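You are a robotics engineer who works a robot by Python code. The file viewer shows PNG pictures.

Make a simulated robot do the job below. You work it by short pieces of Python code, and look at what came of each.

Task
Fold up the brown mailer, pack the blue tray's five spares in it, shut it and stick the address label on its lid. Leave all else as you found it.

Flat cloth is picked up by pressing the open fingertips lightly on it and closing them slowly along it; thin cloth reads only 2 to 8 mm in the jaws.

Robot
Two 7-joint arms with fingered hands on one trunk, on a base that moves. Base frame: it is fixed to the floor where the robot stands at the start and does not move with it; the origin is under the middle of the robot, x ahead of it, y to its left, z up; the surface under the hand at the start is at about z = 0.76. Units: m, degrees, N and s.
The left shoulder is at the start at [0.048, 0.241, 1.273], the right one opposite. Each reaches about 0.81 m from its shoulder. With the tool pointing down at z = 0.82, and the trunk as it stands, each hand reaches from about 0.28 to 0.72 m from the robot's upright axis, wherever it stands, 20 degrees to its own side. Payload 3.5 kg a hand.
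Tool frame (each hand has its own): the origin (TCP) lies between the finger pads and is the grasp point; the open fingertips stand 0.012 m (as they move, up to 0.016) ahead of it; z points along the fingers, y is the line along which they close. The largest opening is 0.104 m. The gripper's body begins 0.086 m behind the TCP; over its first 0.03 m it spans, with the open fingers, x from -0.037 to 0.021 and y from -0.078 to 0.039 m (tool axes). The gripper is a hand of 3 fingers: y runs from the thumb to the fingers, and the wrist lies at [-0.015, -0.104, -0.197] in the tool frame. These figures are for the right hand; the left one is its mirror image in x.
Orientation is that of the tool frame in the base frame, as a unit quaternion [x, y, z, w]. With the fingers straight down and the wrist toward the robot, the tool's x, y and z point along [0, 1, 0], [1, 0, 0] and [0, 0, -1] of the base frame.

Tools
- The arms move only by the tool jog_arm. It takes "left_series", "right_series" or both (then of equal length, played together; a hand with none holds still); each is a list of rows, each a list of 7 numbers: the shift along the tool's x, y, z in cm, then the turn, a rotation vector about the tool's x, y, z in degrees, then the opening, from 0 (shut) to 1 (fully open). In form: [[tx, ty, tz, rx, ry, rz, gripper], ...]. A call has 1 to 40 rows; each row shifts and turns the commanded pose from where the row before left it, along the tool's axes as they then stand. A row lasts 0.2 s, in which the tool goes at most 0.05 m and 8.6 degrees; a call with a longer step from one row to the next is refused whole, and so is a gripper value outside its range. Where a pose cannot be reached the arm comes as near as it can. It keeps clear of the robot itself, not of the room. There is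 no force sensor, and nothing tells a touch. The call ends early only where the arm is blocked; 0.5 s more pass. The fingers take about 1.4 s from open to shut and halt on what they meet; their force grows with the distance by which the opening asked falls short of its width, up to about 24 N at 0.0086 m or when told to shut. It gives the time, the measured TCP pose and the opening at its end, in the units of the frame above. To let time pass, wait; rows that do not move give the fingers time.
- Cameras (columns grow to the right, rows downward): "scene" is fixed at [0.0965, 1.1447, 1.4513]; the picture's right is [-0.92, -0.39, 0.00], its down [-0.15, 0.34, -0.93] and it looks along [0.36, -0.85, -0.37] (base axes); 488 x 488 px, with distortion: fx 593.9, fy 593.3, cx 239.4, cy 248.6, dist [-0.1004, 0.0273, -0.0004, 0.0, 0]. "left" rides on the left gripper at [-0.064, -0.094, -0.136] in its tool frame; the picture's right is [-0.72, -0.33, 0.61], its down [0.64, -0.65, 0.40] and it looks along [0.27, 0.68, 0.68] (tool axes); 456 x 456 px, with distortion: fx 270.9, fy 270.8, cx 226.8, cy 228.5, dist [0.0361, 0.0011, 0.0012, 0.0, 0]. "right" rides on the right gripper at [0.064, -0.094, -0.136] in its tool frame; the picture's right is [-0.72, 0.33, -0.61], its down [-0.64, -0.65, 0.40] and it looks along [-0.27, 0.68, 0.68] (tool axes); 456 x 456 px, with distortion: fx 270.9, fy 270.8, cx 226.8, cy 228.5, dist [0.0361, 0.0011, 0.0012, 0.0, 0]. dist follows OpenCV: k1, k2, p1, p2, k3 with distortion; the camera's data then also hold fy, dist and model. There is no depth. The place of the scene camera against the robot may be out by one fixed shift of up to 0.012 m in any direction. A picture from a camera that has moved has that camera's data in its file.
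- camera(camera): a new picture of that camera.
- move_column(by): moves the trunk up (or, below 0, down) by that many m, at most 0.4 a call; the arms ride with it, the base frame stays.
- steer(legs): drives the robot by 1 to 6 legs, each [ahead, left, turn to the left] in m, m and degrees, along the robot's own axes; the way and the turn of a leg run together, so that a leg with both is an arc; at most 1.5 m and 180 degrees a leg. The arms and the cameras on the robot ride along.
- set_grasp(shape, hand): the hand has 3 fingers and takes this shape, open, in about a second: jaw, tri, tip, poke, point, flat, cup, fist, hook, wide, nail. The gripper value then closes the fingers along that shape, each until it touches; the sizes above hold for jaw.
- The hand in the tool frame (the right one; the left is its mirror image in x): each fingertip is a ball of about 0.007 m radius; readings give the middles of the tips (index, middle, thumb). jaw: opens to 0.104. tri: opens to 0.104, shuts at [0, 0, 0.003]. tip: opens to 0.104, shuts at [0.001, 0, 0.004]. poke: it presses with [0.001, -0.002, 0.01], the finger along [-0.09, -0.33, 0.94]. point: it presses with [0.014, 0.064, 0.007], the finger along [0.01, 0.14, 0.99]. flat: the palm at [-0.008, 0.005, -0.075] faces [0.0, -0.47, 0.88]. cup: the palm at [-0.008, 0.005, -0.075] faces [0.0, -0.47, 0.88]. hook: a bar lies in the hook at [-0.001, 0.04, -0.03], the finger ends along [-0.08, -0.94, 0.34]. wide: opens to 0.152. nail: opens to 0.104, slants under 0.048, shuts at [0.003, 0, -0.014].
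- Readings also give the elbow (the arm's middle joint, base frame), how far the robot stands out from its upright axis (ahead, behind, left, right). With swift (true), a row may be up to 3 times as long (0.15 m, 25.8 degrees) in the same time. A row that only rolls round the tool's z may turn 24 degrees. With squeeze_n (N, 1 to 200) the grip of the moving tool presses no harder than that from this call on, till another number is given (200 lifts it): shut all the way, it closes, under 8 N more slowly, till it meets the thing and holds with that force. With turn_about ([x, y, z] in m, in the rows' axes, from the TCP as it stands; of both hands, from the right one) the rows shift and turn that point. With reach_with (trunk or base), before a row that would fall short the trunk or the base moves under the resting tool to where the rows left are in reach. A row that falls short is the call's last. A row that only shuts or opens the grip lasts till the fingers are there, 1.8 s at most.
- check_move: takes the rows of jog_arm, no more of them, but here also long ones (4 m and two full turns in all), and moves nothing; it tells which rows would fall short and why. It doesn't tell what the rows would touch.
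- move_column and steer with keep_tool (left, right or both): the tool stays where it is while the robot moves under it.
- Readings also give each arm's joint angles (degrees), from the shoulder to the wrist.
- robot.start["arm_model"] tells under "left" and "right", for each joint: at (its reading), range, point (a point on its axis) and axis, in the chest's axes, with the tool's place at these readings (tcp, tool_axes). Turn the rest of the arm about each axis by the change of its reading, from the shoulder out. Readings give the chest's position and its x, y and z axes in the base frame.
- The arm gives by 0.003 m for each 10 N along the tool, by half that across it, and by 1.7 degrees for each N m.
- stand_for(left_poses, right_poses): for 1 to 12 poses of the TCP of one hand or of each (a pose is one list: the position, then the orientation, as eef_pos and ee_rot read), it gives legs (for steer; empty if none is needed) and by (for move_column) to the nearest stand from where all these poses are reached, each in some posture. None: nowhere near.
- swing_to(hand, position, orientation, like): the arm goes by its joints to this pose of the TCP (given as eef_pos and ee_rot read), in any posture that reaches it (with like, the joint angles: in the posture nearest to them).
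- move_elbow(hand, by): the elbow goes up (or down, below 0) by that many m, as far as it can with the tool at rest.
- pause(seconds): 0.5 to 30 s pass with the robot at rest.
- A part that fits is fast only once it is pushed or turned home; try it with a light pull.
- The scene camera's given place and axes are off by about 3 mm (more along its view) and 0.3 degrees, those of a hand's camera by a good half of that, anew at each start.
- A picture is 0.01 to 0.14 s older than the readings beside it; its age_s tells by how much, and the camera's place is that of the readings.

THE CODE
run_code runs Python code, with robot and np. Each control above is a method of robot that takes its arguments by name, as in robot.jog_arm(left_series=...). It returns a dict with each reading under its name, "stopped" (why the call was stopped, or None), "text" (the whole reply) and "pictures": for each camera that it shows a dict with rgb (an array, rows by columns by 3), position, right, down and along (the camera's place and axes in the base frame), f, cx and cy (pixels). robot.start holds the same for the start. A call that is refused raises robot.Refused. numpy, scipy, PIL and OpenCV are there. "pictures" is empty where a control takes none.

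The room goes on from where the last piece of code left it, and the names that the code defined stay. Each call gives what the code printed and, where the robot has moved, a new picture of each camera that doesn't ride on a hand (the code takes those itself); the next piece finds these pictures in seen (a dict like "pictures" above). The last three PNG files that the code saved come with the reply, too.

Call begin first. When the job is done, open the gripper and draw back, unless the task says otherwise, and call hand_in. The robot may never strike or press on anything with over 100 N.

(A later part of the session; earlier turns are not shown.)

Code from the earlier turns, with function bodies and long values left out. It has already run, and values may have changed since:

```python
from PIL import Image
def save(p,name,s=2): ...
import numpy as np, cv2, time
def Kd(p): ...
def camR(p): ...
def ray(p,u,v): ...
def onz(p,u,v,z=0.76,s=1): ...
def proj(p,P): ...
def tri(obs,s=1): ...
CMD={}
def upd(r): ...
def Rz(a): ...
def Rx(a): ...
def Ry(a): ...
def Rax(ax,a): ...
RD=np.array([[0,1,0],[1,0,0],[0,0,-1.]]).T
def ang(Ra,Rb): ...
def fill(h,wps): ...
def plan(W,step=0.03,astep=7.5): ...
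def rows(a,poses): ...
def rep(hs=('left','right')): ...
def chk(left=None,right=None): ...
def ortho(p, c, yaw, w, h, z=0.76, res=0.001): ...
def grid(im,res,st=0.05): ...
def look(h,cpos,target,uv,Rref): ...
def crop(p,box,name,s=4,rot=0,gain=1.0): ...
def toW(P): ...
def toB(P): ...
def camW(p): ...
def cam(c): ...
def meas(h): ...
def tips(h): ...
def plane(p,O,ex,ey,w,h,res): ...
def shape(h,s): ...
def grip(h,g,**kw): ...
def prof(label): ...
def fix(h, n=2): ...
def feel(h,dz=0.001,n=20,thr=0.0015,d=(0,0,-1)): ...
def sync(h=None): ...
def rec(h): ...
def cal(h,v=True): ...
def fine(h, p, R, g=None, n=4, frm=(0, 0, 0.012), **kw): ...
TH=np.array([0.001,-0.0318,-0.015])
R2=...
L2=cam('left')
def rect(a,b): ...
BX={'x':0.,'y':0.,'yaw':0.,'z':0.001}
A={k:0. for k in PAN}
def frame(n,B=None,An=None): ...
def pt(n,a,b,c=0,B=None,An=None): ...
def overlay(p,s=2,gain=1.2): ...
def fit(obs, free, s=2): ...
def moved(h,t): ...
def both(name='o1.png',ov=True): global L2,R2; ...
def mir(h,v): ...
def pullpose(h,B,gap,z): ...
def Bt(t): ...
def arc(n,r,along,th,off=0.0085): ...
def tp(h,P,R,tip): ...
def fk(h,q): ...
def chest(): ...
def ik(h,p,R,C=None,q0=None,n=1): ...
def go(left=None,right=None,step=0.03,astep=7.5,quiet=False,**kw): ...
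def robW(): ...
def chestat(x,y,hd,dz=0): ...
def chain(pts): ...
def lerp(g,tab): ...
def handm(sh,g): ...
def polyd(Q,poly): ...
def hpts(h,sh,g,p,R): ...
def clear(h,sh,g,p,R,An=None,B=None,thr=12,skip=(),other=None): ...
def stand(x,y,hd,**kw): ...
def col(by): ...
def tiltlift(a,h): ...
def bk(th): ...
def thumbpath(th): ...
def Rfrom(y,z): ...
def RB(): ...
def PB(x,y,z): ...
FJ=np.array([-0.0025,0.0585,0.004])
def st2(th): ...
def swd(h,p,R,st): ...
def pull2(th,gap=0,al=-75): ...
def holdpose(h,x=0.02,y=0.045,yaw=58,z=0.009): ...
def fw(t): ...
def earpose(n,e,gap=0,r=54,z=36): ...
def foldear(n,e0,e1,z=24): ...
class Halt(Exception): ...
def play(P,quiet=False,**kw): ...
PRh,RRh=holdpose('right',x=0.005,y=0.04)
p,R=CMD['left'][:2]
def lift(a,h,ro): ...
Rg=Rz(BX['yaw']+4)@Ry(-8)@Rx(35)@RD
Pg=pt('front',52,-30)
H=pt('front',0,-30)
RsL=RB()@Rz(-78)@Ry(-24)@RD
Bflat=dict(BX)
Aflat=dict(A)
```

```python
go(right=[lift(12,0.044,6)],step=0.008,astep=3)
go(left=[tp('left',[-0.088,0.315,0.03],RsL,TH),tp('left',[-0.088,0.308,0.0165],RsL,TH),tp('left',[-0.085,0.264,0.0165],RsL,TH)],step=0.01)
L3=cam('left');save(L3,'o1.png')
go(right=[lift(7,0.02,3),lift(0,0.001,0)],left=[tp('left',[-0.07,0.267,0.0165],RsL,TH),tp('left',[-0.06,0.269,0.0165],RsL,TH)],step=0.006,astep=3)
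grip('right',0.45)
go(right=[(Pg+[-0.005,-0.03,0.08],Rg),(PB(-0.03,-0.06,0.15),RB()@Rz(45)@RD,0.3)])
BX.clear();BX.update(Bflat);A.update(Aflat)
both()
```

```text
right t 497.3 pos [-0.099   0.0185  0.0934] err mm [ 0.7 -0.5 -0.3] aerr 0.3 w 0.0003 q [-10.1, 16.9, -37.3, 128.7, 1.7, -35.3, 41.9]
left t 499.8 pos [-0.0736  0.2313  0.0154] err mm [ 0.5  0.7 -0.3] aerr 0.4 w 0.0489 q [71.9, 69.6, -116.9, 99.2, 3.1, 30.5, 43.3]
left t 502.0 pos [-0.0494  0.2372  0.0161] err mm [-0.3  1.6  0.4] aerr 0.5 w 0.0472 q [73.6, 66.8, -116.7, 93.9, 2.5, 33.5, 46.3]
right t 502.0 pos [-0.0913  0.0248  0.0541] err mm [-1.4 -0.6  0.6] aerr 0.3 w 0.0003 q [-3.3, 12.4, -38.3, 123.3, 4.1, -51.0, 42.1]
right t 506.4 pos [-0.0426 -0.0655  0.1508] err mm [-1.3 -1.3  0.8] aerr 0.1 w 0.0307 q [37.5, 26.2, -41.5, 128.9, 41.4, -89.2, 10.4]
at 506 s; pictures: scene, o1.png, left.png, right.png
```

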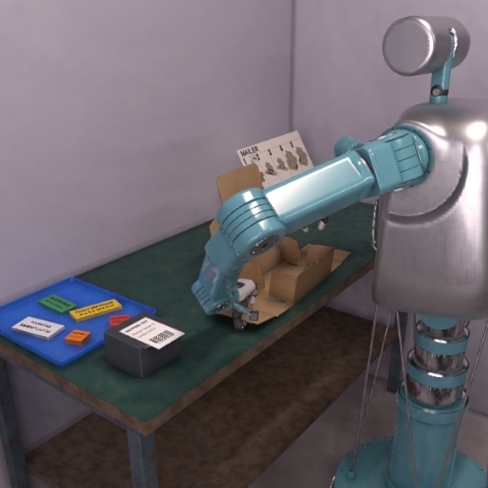

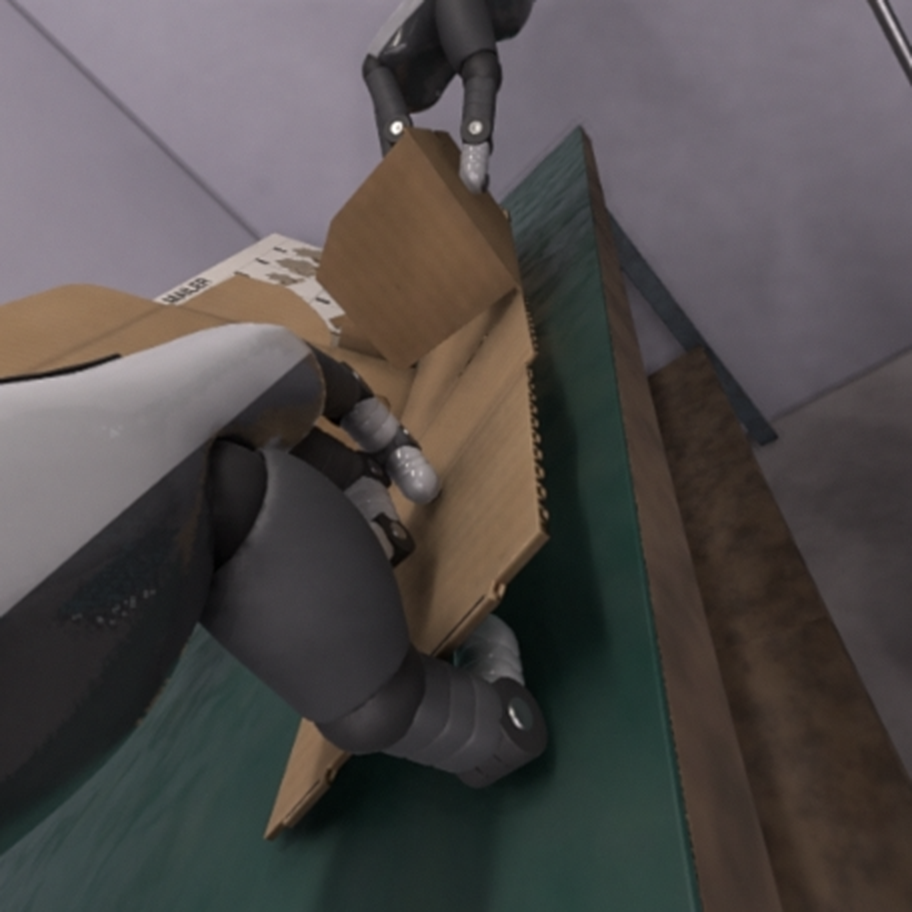

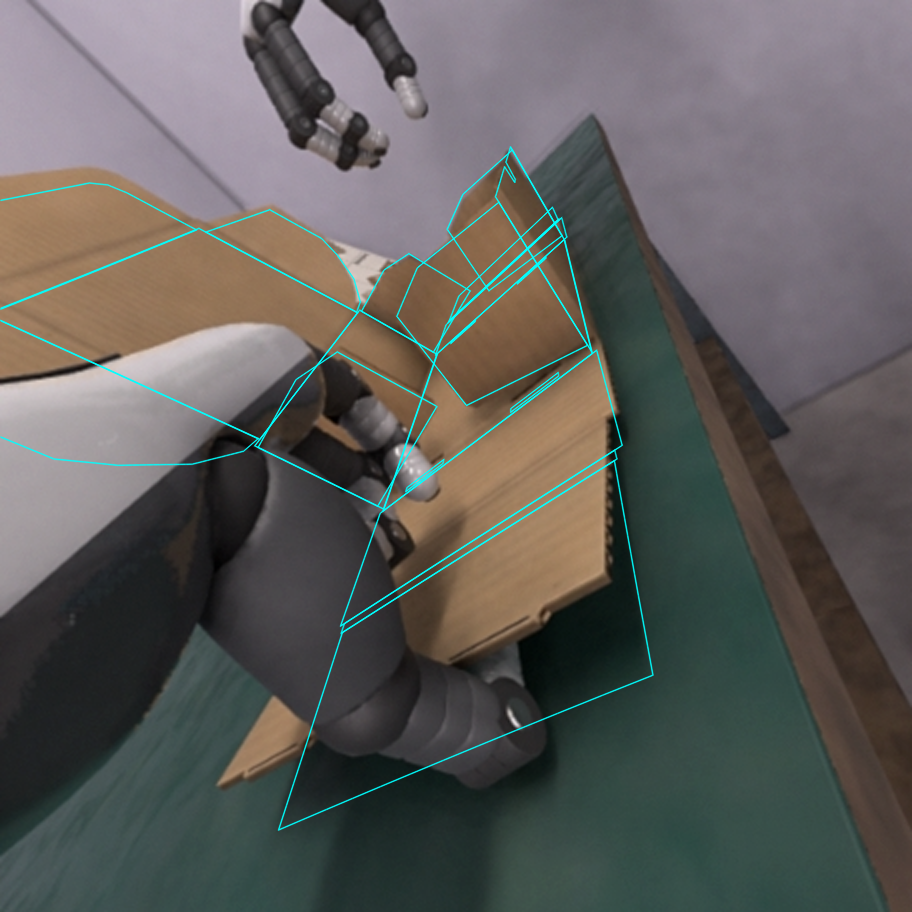

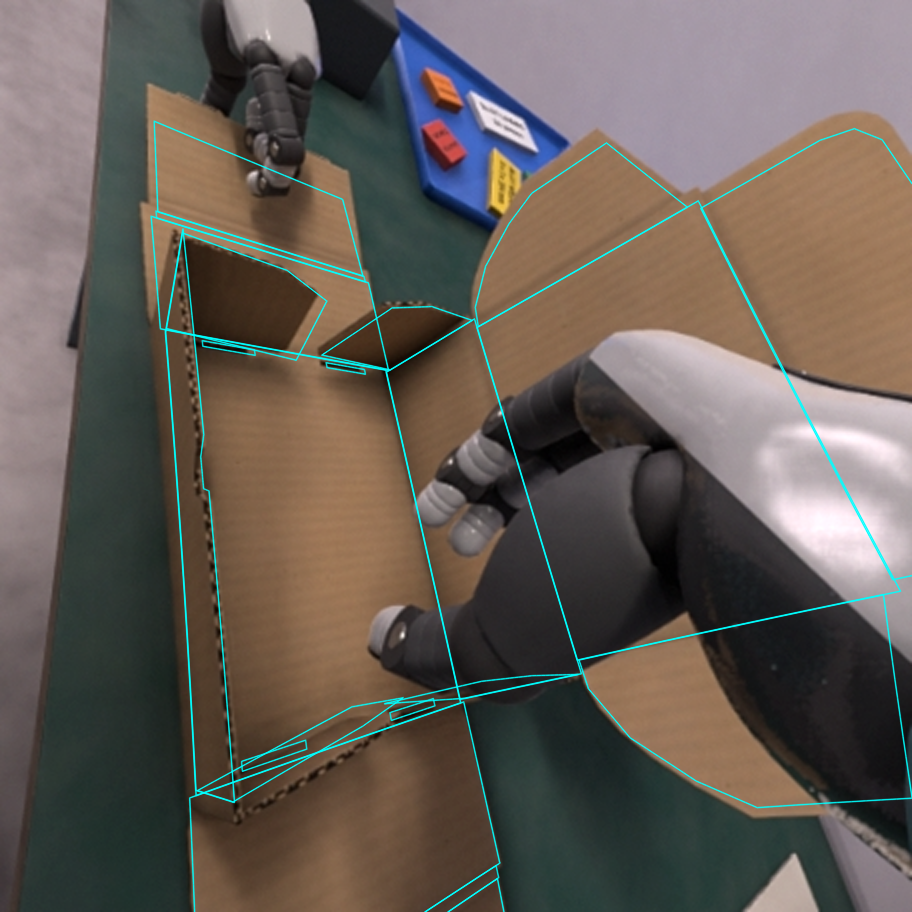

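```python
fit([(R2,389,369,'base',75.5,118,1),(R2,158,322,'base',-75.5,119,0),(R2,190,800,'base',-75.5,-119,0),(R2,465,703,'base',75.5,-119,0),(R2,174,232,'front',81.5,-117,0),(R2,238,820,'front',81.5,117,0),(R2,148,84,'inL',80,71,1),(R2,347,171,'inL',80,-71,1),(R2,142,203,'outL',83,78,1),(L2,609,578,'inL',80,71,1),(L2,219,786,'inL',80,-71,1),(L2,618,412,'outL',83,78,1),(R2,597,129,'dustL',71,-118,0),(R2,697,189,'lid',148,108,0),(R2,474,320,'back',82,113,0)],['x','y','yaw','front','back','lid','outL','inL'])
def sidepath(S,th,phi,r=62,al=25,t=None,gap=0):
    h='left' if S=='L' else 'right'; s=1 if S=='L' else -1
    An=dict(A);An['out'+S]=th;An['str'+S]=phi/2;An['in'+S]=phi/2
    P=pt('in'+S,r,s*al,-(8.5+gap),An=An); P[2]=max(P[2],0.0165)
    if t is None: t=np.interp(th+phi,[10,100,180,200],[24,15,5,-10])
    R=RB()@Rz(-s*np.interp(th,[5,60],[78,88]))@Ry(-t)@RD
    return tp(h,P,R,TH),An
print(sidepath('L',6,2)[0][0],CMD['left'][0])
PRh,RRh=holdpose('right',x=0.0,y=0.05,yaw=35)
print(clear('right','jaw',.2,PRh,RRh,thr=20))
for th,ph in ((20,8),(45,12),(75,14),(90,15),(90,50),(90,90),(90,110)):
    (p,R),An=sidepath('L',th,ph); print(th,ph,clear('left','nail',.45,p,R,An,other=('jaw',.2,PRh,RRh)))
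```

```text
{'x': -0.0074, 'y': 0.0009, 'yaw': 5.3519, 'front': 82.1932, 'back': 72.3593, 'lid': 2.8806, 'outL': 6.4258, 'inL': 4.462} res [ -7.8  -0.7  -1.7   8.7   5.9   0.6  -5.1  -1.9  -1.2  -2.7  -2.7 -10.
   2.2   1.4   2.3   2.5   1.6   0.6  -3.1  -1.4   8.   -2.5  -0.5  -1.1
  -0.1   1.4  -5.2   1.   -2.3   1.4]
[-0.0461  0.2337  0.0157] [-0.0492  0.2355  0.0157]
index/base:-4 middle/base:-4 thumb/base:-4 index/table:-2 middle/table:-2 thumb/table:-2
20 8 thumb/inL:0
45 12 thumb/inL:0
75 14 thumb/inL:0 middle/inL:10
90 15 thumb/inL:0 middle/inL:8
90 50 thumb/inL:0 middle/inL:11
90 90 index/o-palm:-2 thumb/inL:0 index/o-thumb:16 middle/o-palm:17
90 110 thumb/inL:-1 index/o-palm:0 index/o-thumb:2 middle/o-palm:2 palm/o-palm:10 middle/o-index:19
at 506 s; pictures: none, as the robot has not moved
```

```python
go(right=[(PRh+[-0.01,0,0.13],RRh,0.2),(PRh+[0,0,0.03],RRh)])
fine('right',PRh+[0,0,0.012],RRh); go(right=[(PRh,RRh)],step=0.006)
seq=[(6,3),(12,6),(20,8),(30,10),(40,12),(50,13),(60,14),(70,14),(80,14),(88,15)]
go(left=[sidepath('L',*a)[0] for a in seq],step=0.012,astep=4)
A.update(sidepath('L',88,15)[1])
both()
```

```text
right t 508.1 pos [-0.0027 -0.0506  0.0392] err mm [-0.  -1.7  0.2] aerr 0.3 w 0.0209 q [30.0, 22.1, -47.5, 111.2, 24.2, -72.1, 13.8]
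cal right 12 [-0.4 -0.3  0.2] 0.09
right t 513.6 pos [-0.002  -0.0478  0.015 ] err mm [0.7 1.  6. ] aerr 0.3 w 0.0214 q [28.5, 21.4, -48.4, 107.1, 22.6, -67.6, 12.9]
left t 520.0 pos [-0.0381  0.0807  0.1457] err mm [-0.4  1.   0.4] aerr 0.1 w 0.0471 q [113.5, 45.5, -135.7, 117.8, -26.5, 10.7, 102.4]
at 520 s; pictures: scene, left.png, right.png
```

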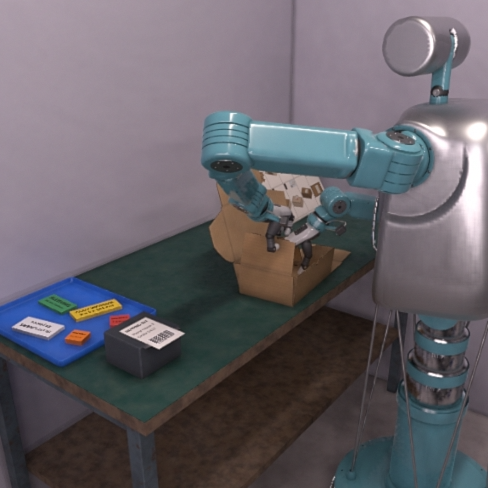

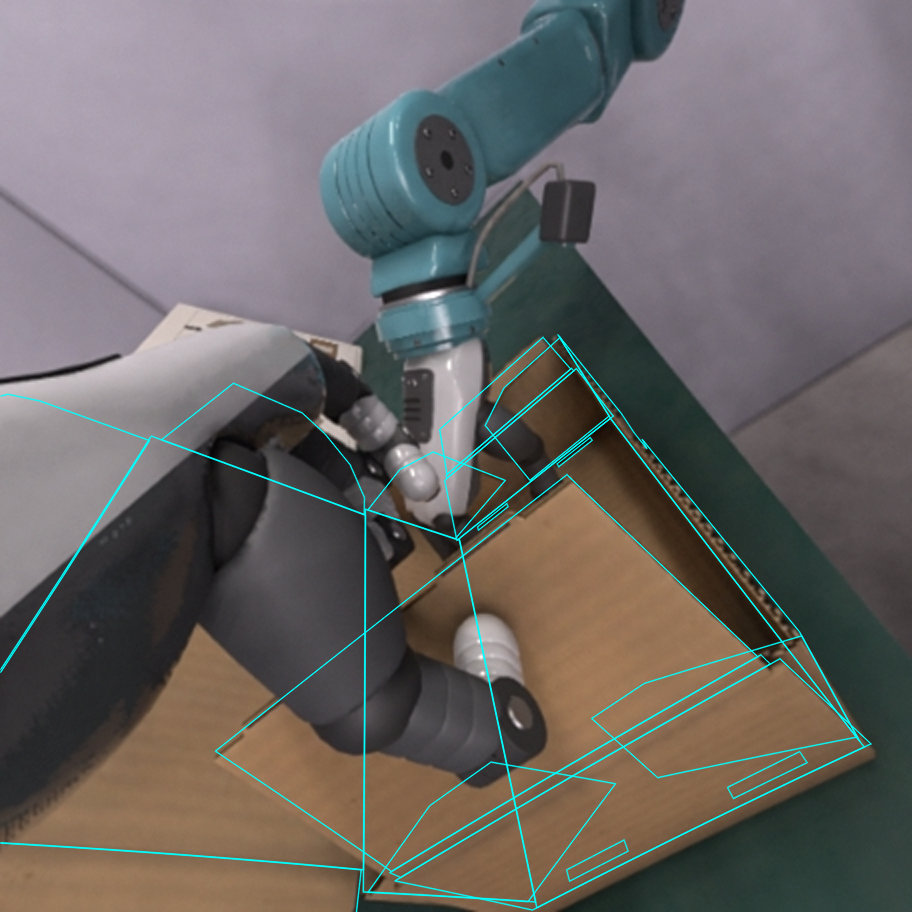

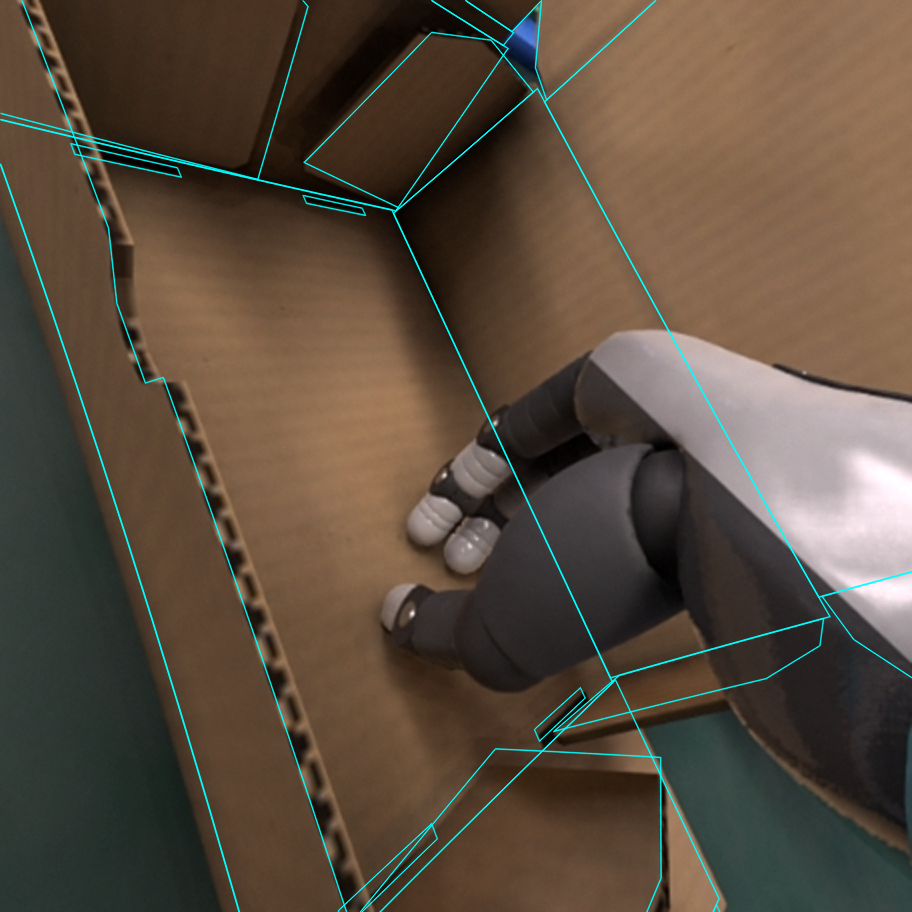

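```python
for a in ((90,55),(90,62)):
    (p,R),An=sidepath('L',*a); print(clear('left','nail',.45,p,R,An,other=('jaw',.2,PRh,RRh),thr=20))
go(left=[sidepath('L',*a)[0] for a in ((90,25),(91,35),(91,45),(91,57))],step=0.008,astep=4)
A.update(sidepath('L',91,57)[1])
R3=cam('right');L3=cam('left');Image.fromarray(np.hstack([overlay(L3),overlay(R3)])).save('o1.png')
go(left=[sidepath('L',*a)[0] for a in ((90,40),(85,28),(75,25),(62,22),(50,18),(42,15))],step=0.012,astep=5)
p,R=CMD['left'][:2]
go(left=[(p+[0,0.015,0.05],R)],step=0.012)
A.update(outL=52,strL=10,inL=10)
both()
```

```text
thumb/inL:0 middle/inL:12
thumb/inL:0 middle/inL:14 index/o-palm:24
left t 522.2 pos [-0.035   0.0332  0.1197] err mm [-1.8  1.5  0.7] aerr 0.4 w 0.0474 q [114.6, 28.9, -139.4, 114.1, -22.4, 2.3, 107.7]
left t 526.2 pos [-0.0479  0.1892  0.1061] err mm [-2.   0.6  1.7] aerr 0.4 w 0.0474 q [97.4, 68.3, -125.5, 111.6, -25.4, 26.3, 82.4]
left t 527.7 pos [-0.0444  0.2047  0.1558] err mm [1.4 1.1 1.4] aerr 0.4 w 0.0474 q [106.1, 73.9, -125.3, 114.9, -32.9, 32.8, 93.9]
at 528 s; pictures: scene, o1.png, left.png, right.png
```

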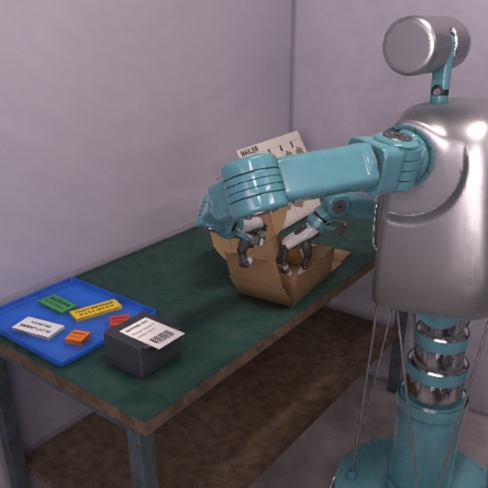

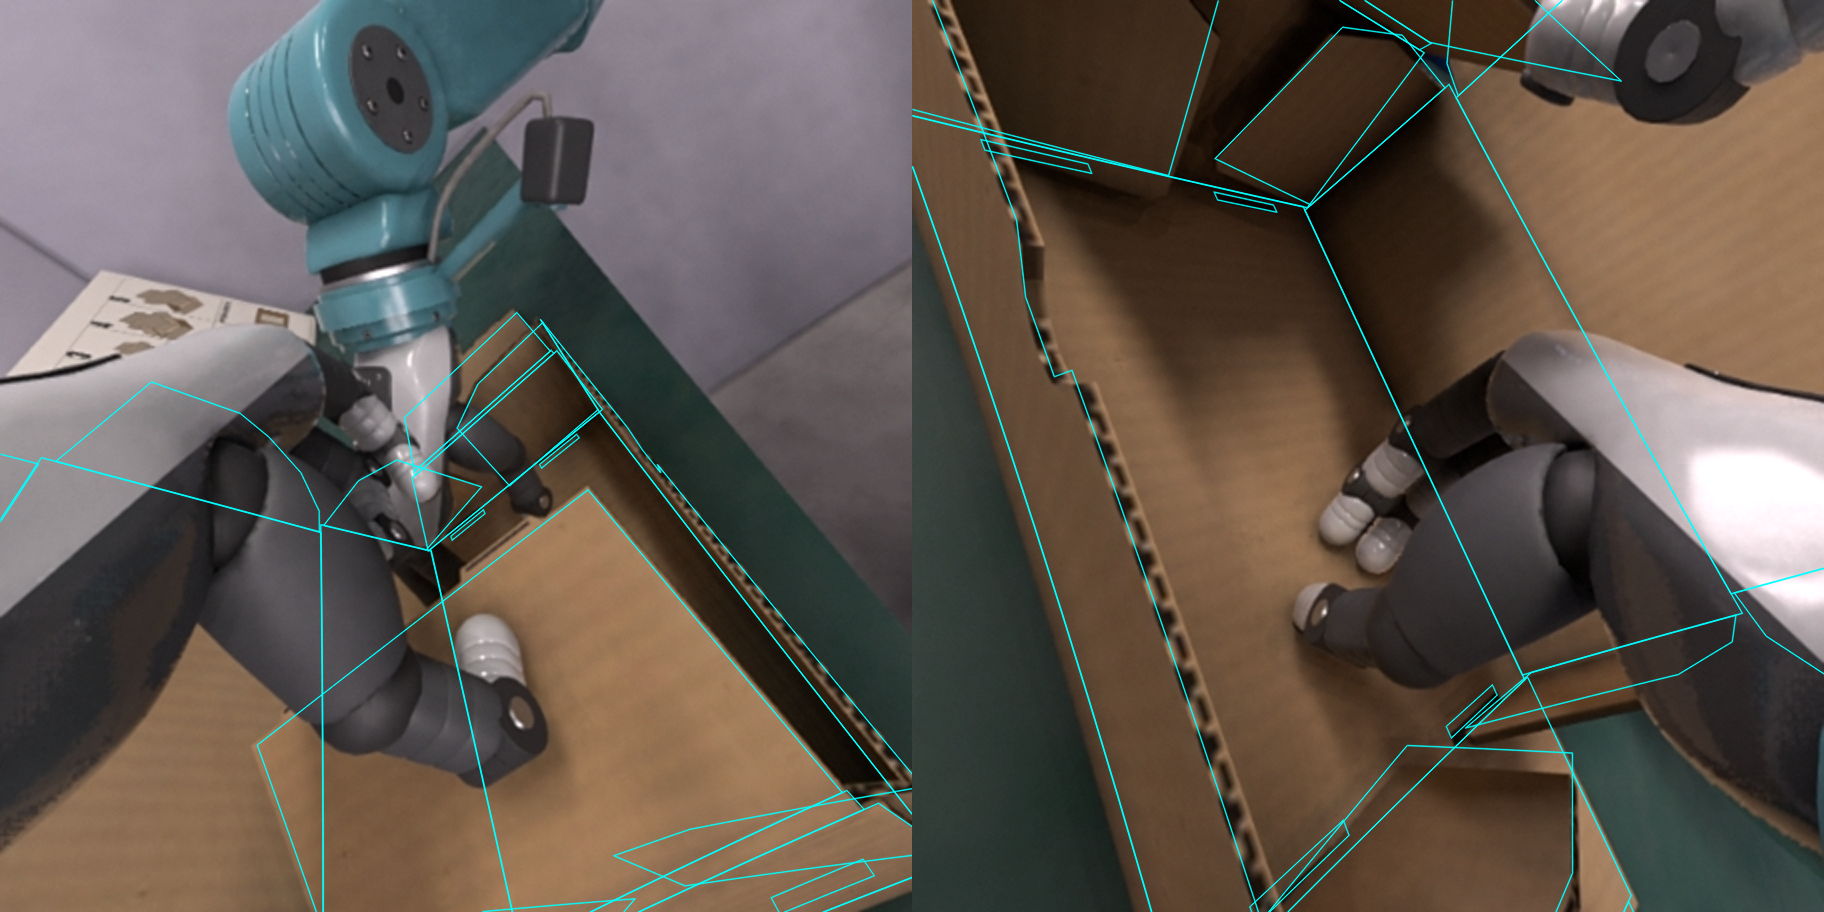

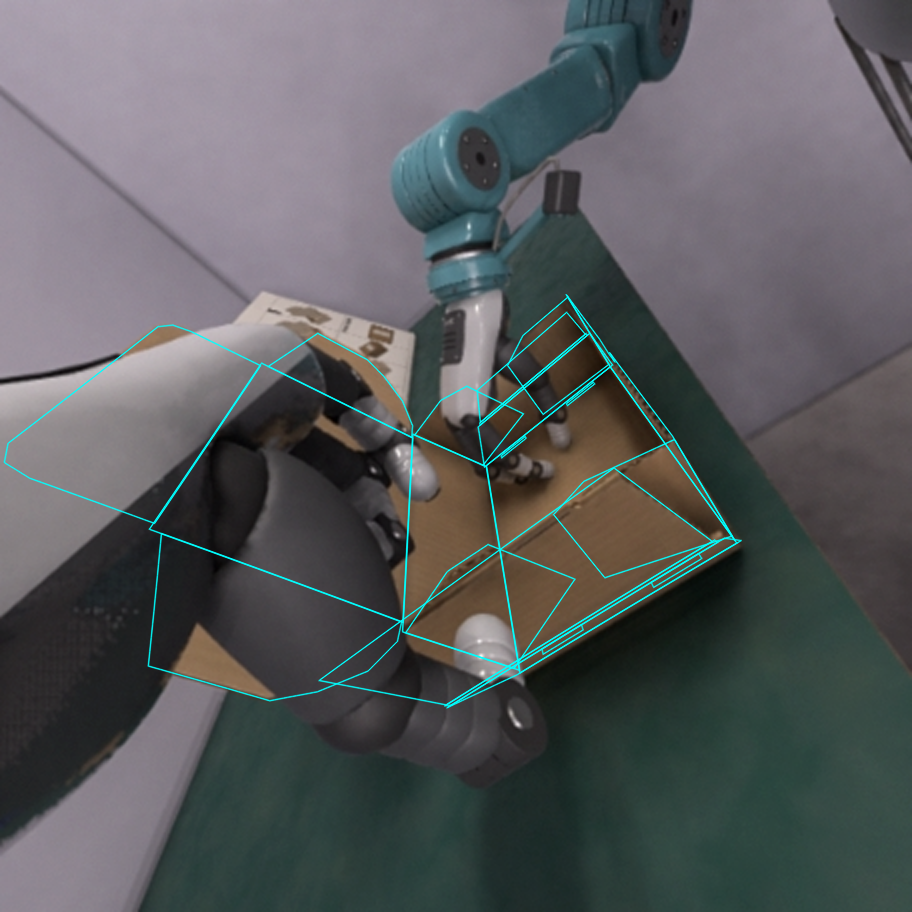

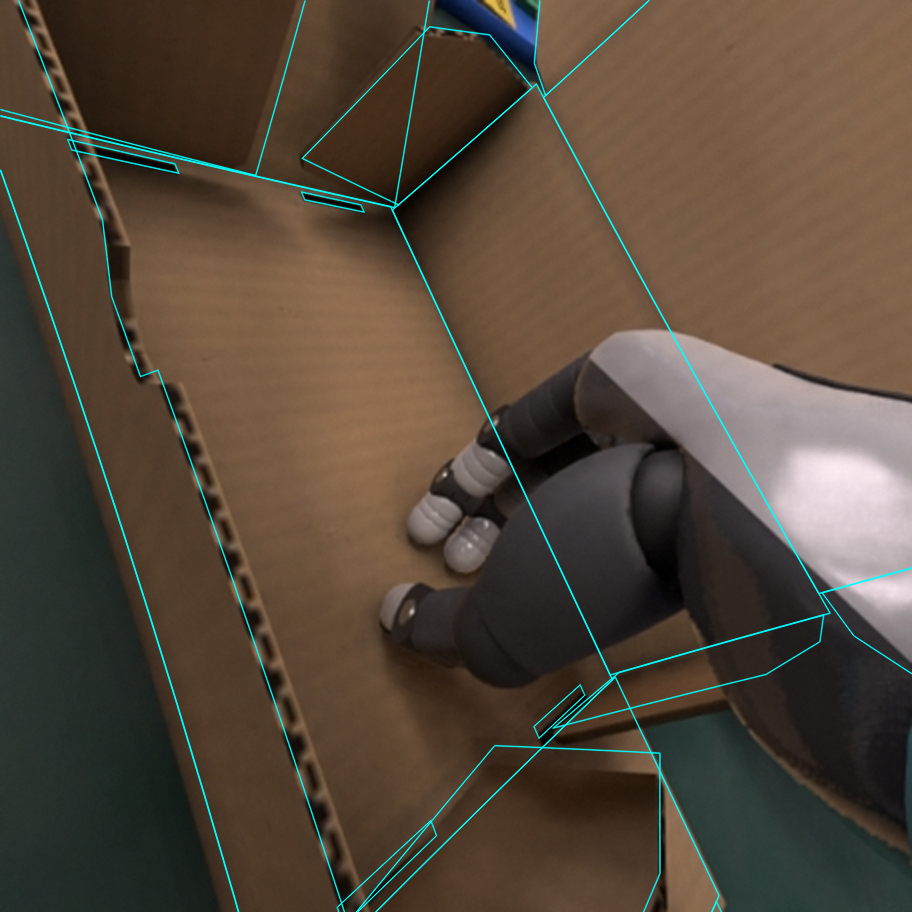

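```python
fit([(L2,742,546,'outL',83,78,0),(L2,669,440,'inL',80,71,0),(L2,446,578,'inL',82,-27,0),(L2,598,484,'inL',82,27,0)],['outL','inL'])
A['strL']=A['inL']=(A['strL']+A['inL'])/2
def pullL(th,gap=0,al=75):
    An=dict(A,back=th,lid=np.interp(th,[75,93],[2,6]))
    R=RB()@Ry(8)@Rfrom((1,0,0),(0.0,-1,-0.1))
    n=frame('tuck',An=An)[1][:,2]
    return tp('left',pt('tuck',28,al,-(13+gap),An=An),R,FJ),An
p,R=CMD['left'][:2]
go(left=[(p+[-0.01,0.06,0.05],R)],quiet=True); shape('left','jaw')
for a in ((72,14,150),(72,14,75),(85,0,75),(95,0,75)):
    (p,R),An=pullL(*a); print(clear('left','jaw',1,p,R,An,thr=20,other=('jaw',.2,PRh,RRh)),'|',clear('right','jaw',.2,PRh,RRh,An,thr=20,skip=['base']))
p,R=pullL(72,14,150)[0]
chk(left=[(p+[-0.05,0.06,0],R),(p,R),pullL(72,14)[0],pullL(95)[0]])
```

```text
{'outL': 45.079, 'inL': 118.3006} res [ -0.8  13.4 -26.8   8.4  51.7 -29.4 -25.8  11.1]
 | index/table:-2 middle/table:-2 thumb/table:-2
index/tuck:6 middle/tuck:20 | index/table:-2 middle/table:-2 thumb/table:-2
index/tuck:-4 middle/tuck:3 middle/lid:14 | index/table:-2 middle/table:-2 thumb/table:-2
index/tuck:-1 middle/tuck:2 middle/lid:14 | index/table:-2 middle/table:-2 thumb/table:-2
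every row is in reach
left fingertips at the last pose, as now bent (base frame): [[0.607, -0.188, 1.027], [0.604, -0.187, 1.01], [0.491, -0.169, 1.037]]
at 530 s; pictures: scene
```

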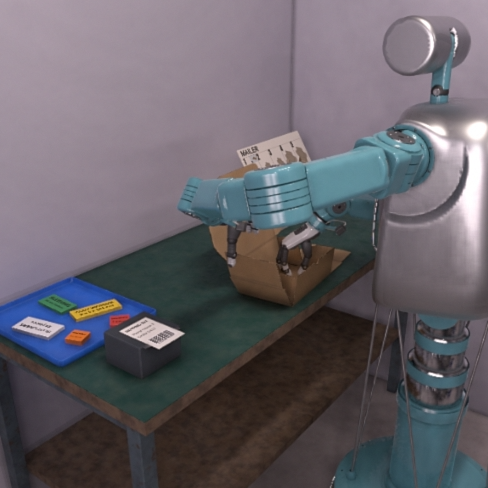

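```python
A.update(outL=52,strL=18,inL=18)
L3=cam('left');S3=cam('scene')
Image.fromarray(overlay(L3)).save('o1.png')
Image.fromarray(overlay(S3,4)[600:1400,700:1500]).save('o2.png')
go(left=[(p+[-0.05,0.06,0],R),(p,R)],step=0.025)
L2=cam('left');Image.fromarray(overlay(L2)).save('left.png')
```

```text
left t 534.5 pos [0.0953 0.166  0.2546] err mm [-0.1  1.   3.4] aerr 0.3 w 0.1004 q [87.2, 66.4, -108.1, 104.7, 55.8, 17.5, 112.9]
at 535 s; pictures: scene, o1.png, o2.png, left.png
```

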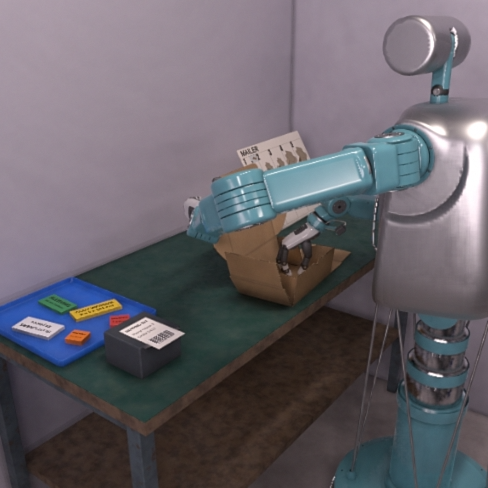

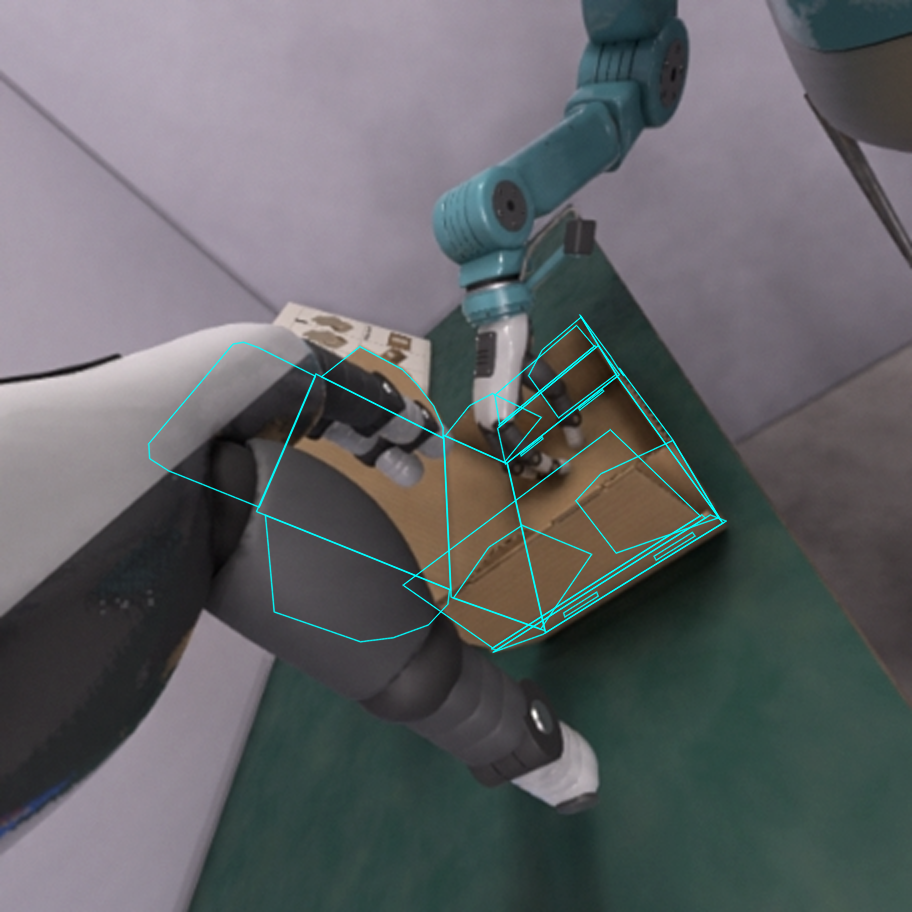

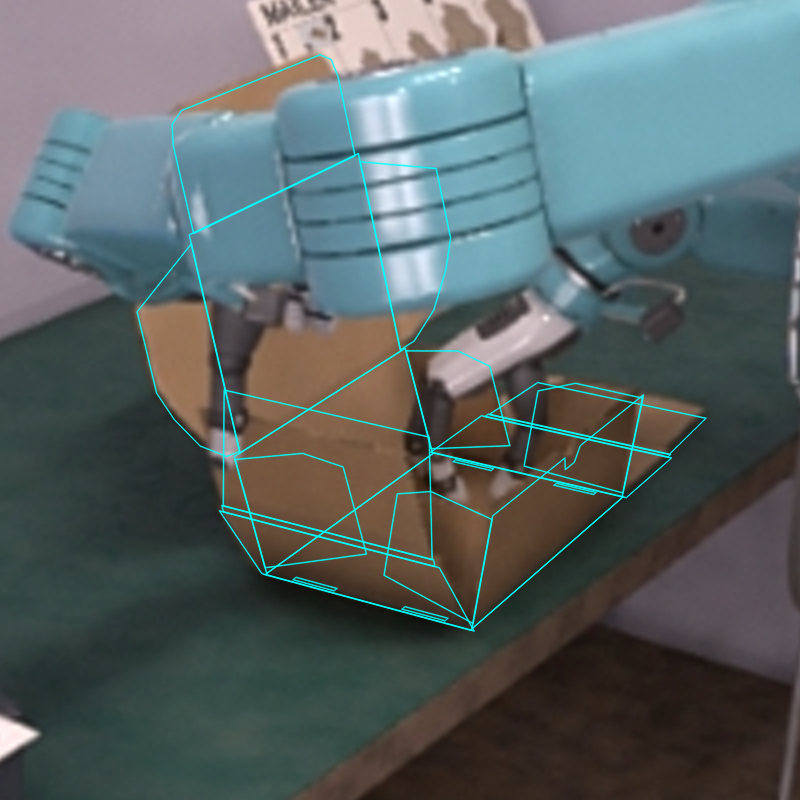

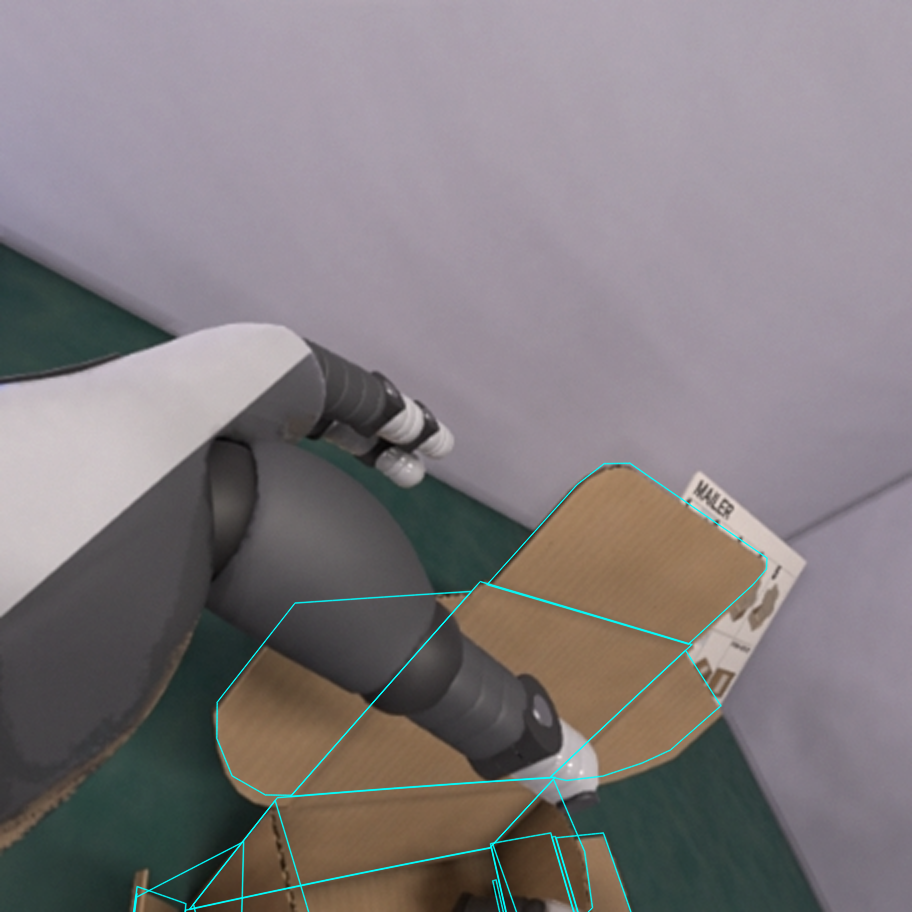

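```python
A.update(outL=50,strL=9,inL=9)
fit([(L3,642,458,'inL',80,71,0),(L3,727,530,'outL',83,78,0),(S3,1110/2,1052/2,'inL',80,71,0)],['outL','inL'])
A['strL']=A['inL']=(A['strL']+A['inL'])/2
go(left=[pullL(72,14)[0]]+[pullL(t)[0] for t in (76,80,84,88,91,94)],step=0.012)
A.update(back=93,lid=6)
R3=cam('right');Image.fromarray(overlay(R3)).save('o1.png')
upd(robot.pause(seconds=4))
go(left=[pullL(t)[0] for t in (91,88,85,82,79,76)],step=0.008)
A.update(back=85,lid=2)
both()
```

```text
{'outL': 44.0946, 'inL': 28.5589} res [-8.5  4.5 -2.6  2.6  1.3  4.7]
left t 539.0 pos [-0.0215  0.0791  0.2692] err mm [-1.3  0.2  0.3] aerr 0.3 w 0.1011 q [12.2, 54.4, -27.2, 135.5, 42.5, -21.1, 100.8]
left t 545.9 pos [0.0718 0.0884 0.2628] err mm [0.6 1.  2.1] aerr 0.4 w 0.1023 q [38.2, 54.1, -47.0, 115.6, 60.6, -13.0, 90.3]
at 546 s; pictures: scene, o1.png, left.png, right.png
```

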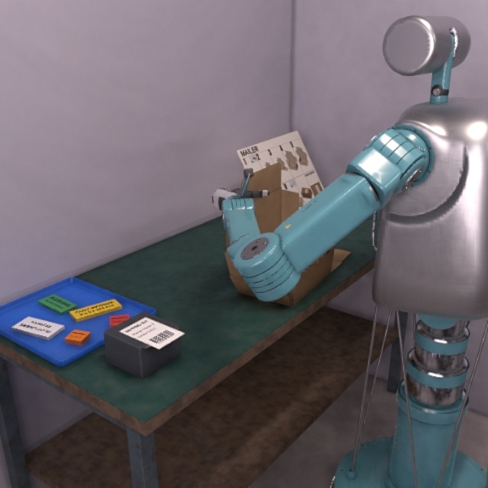

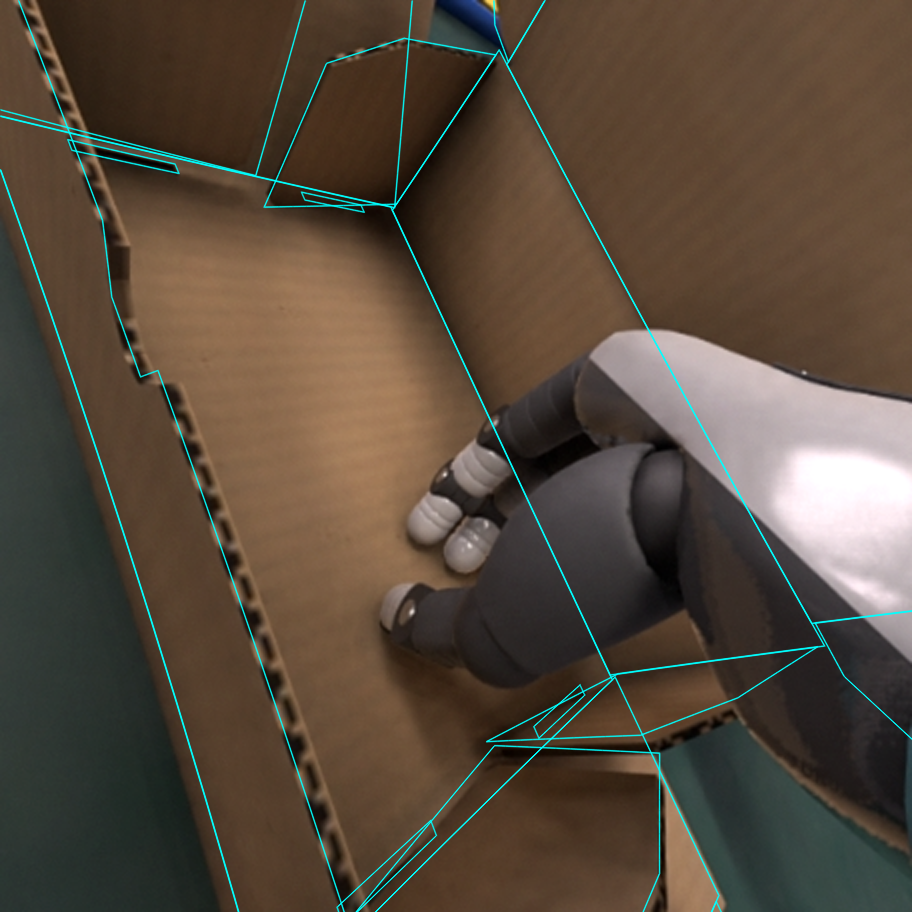

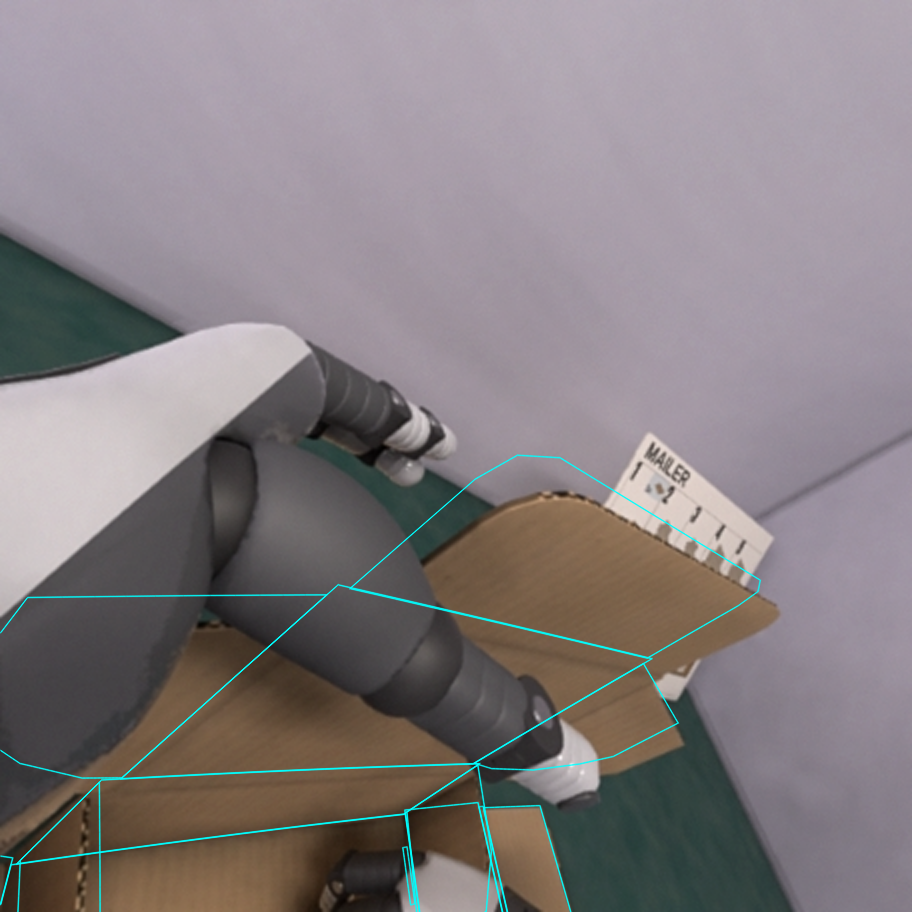

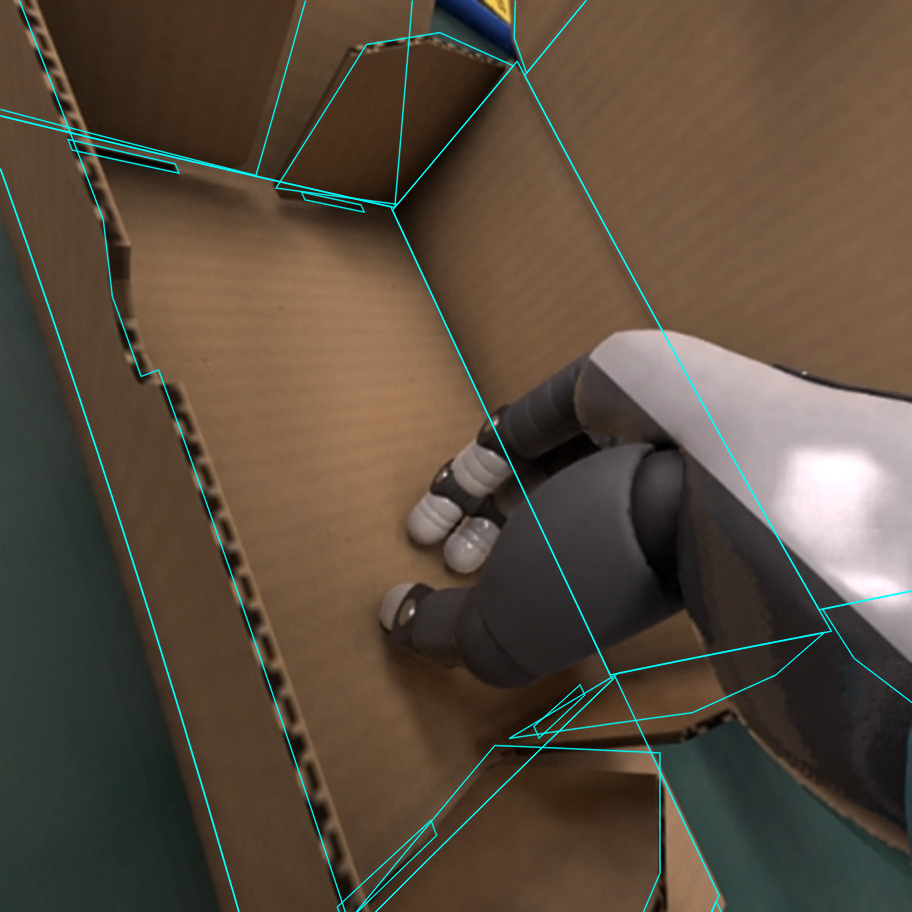

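```python
fit([(L2,778,610,'tuck',74,-97,0),(L2,548,492,'tuck',75,95,0),(L2,683,743,'dustR',71,118,0),(R2,350,50,'earBL',73,-64,0),(R2,432,37,'earBL',48,-77,0),(R2,277,198,'earBL',73,-4,0),(R2,517,62,'back',82,113,0)],['back','lid','earBL'])
THJ=np.array([0,-0.059,0.002])
R=CMD['left'][1]
def thumbback(d):
    An=dict(A);An['back']=A['back']-d
    return tp('left',pt('tuck',25,88,9.5,An=An),R,THJ)
print(thumbback(0)[0],thumbback(7)[0],CMD['left'][0],clear('left','jaw',1,*thumbback(0),thr=20))
go(left=[thumbback(-2),thumbback(7)],step=0.008)
go(left=[thumbback(-4)],step=0.008)
both()
```

```text
{'back': 87.7504, 'lid': 1.645, 'earBL': 101.4001} res [-0.2  0.1 10.6 -3.5  1.2 -5.2  4.1  3.  -3.3 -1.7 -4.3 -1.4 -1.6  2.7]
[0.1131 0.1026 0.2475] [0.1441 0.1055 0.2462] [0.0712 0.0874 0.2607] thumb/tuck:-7 thumb/lid:16
left t 548.4 pos [0.1412 0.1052 0.2482] err mm [-2.8 -0.3  2. ] aerr 0.4 w 0.1023 q [46.4, 47.2, -49.6, 96.3, 105.2, -15.9, 44.8]
left t 550.3 pos [0.0949 0.1023 0.2486] err mm [-0.6  1.3  2. ] aerr 0.4 w 0.1023 q [46.7, 55.6, -57.4, 108.0, 88.3, -6.6, 65.5]
at 550 s; pictures: scene, left.png, right.png
```

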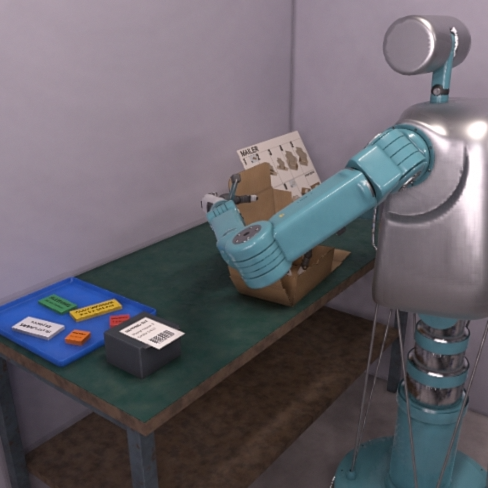

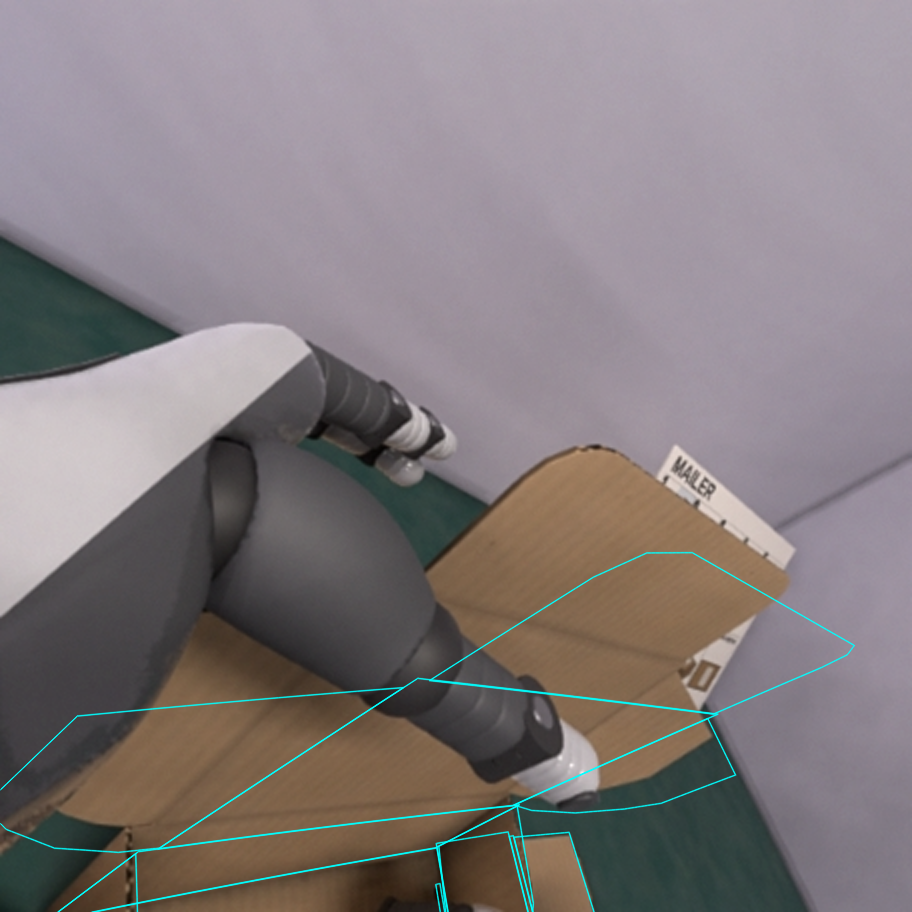

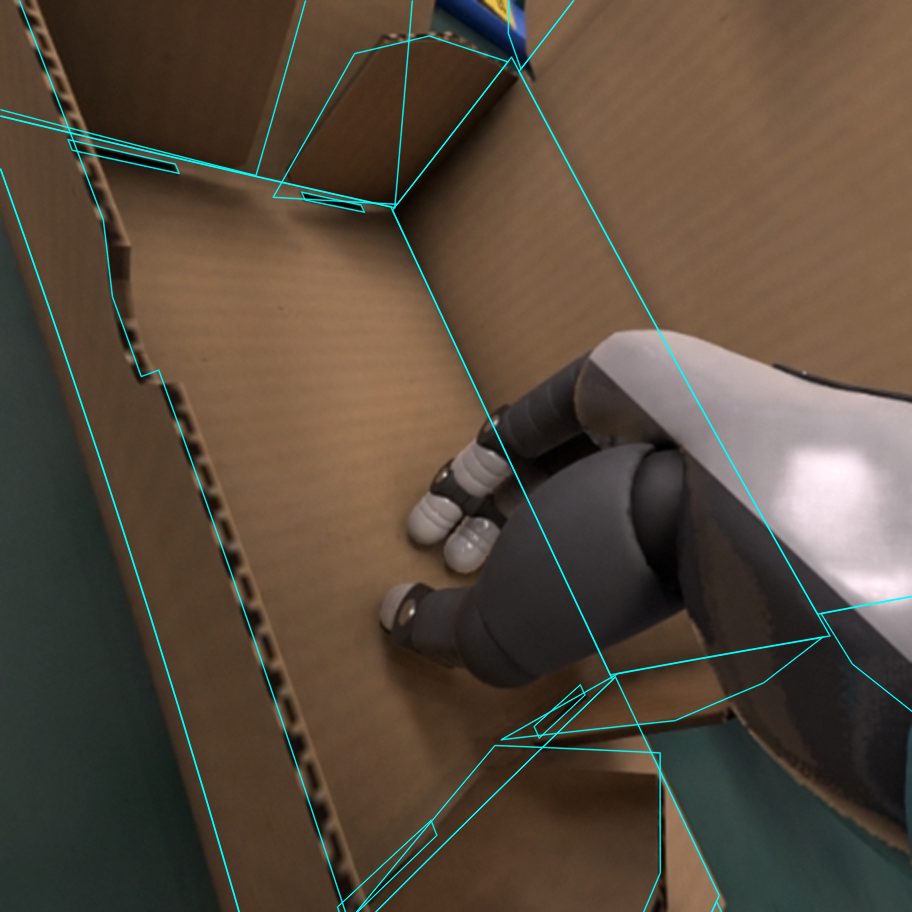

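```python
def pullL(th,gap=0,al=75):
    An=dict(A,back=th,lid=1.5)
    R=RB()@Ry(8)@Rfrom((1,0,0),(0.0,-1,-0.1))
    return tp('left',pt('tuck',28,al,-(14+gap),An=An),R,FJ),An
go(left=[pullL(t)[0] for t in (78,82,86)],step=0.008)
go(left=[pullL(t)[0] for t in (82,78)],step=0.008)
A.update(back=86,lid=1)
both()
```

```text
left t 552.9 pos [0.0296 0.0855 0.271 ] err mm [-0.8  1.9  2.5] aerr 0.4 w 0.1023 q [25.4, 54.1, -35.2, 125.7, 51.5, -18.6, 96.1]
left t 554.6 pos [0.0668 0.0868 0.2631] err mm [ 1.1 -0.   0.9] aerr 0.4 w 0.1023 q [35.2, 53.0, -43.4, 117.0, 60.1, -15.2, 89.5]
at 555 s; pictures: scene, left.png, right.png
```

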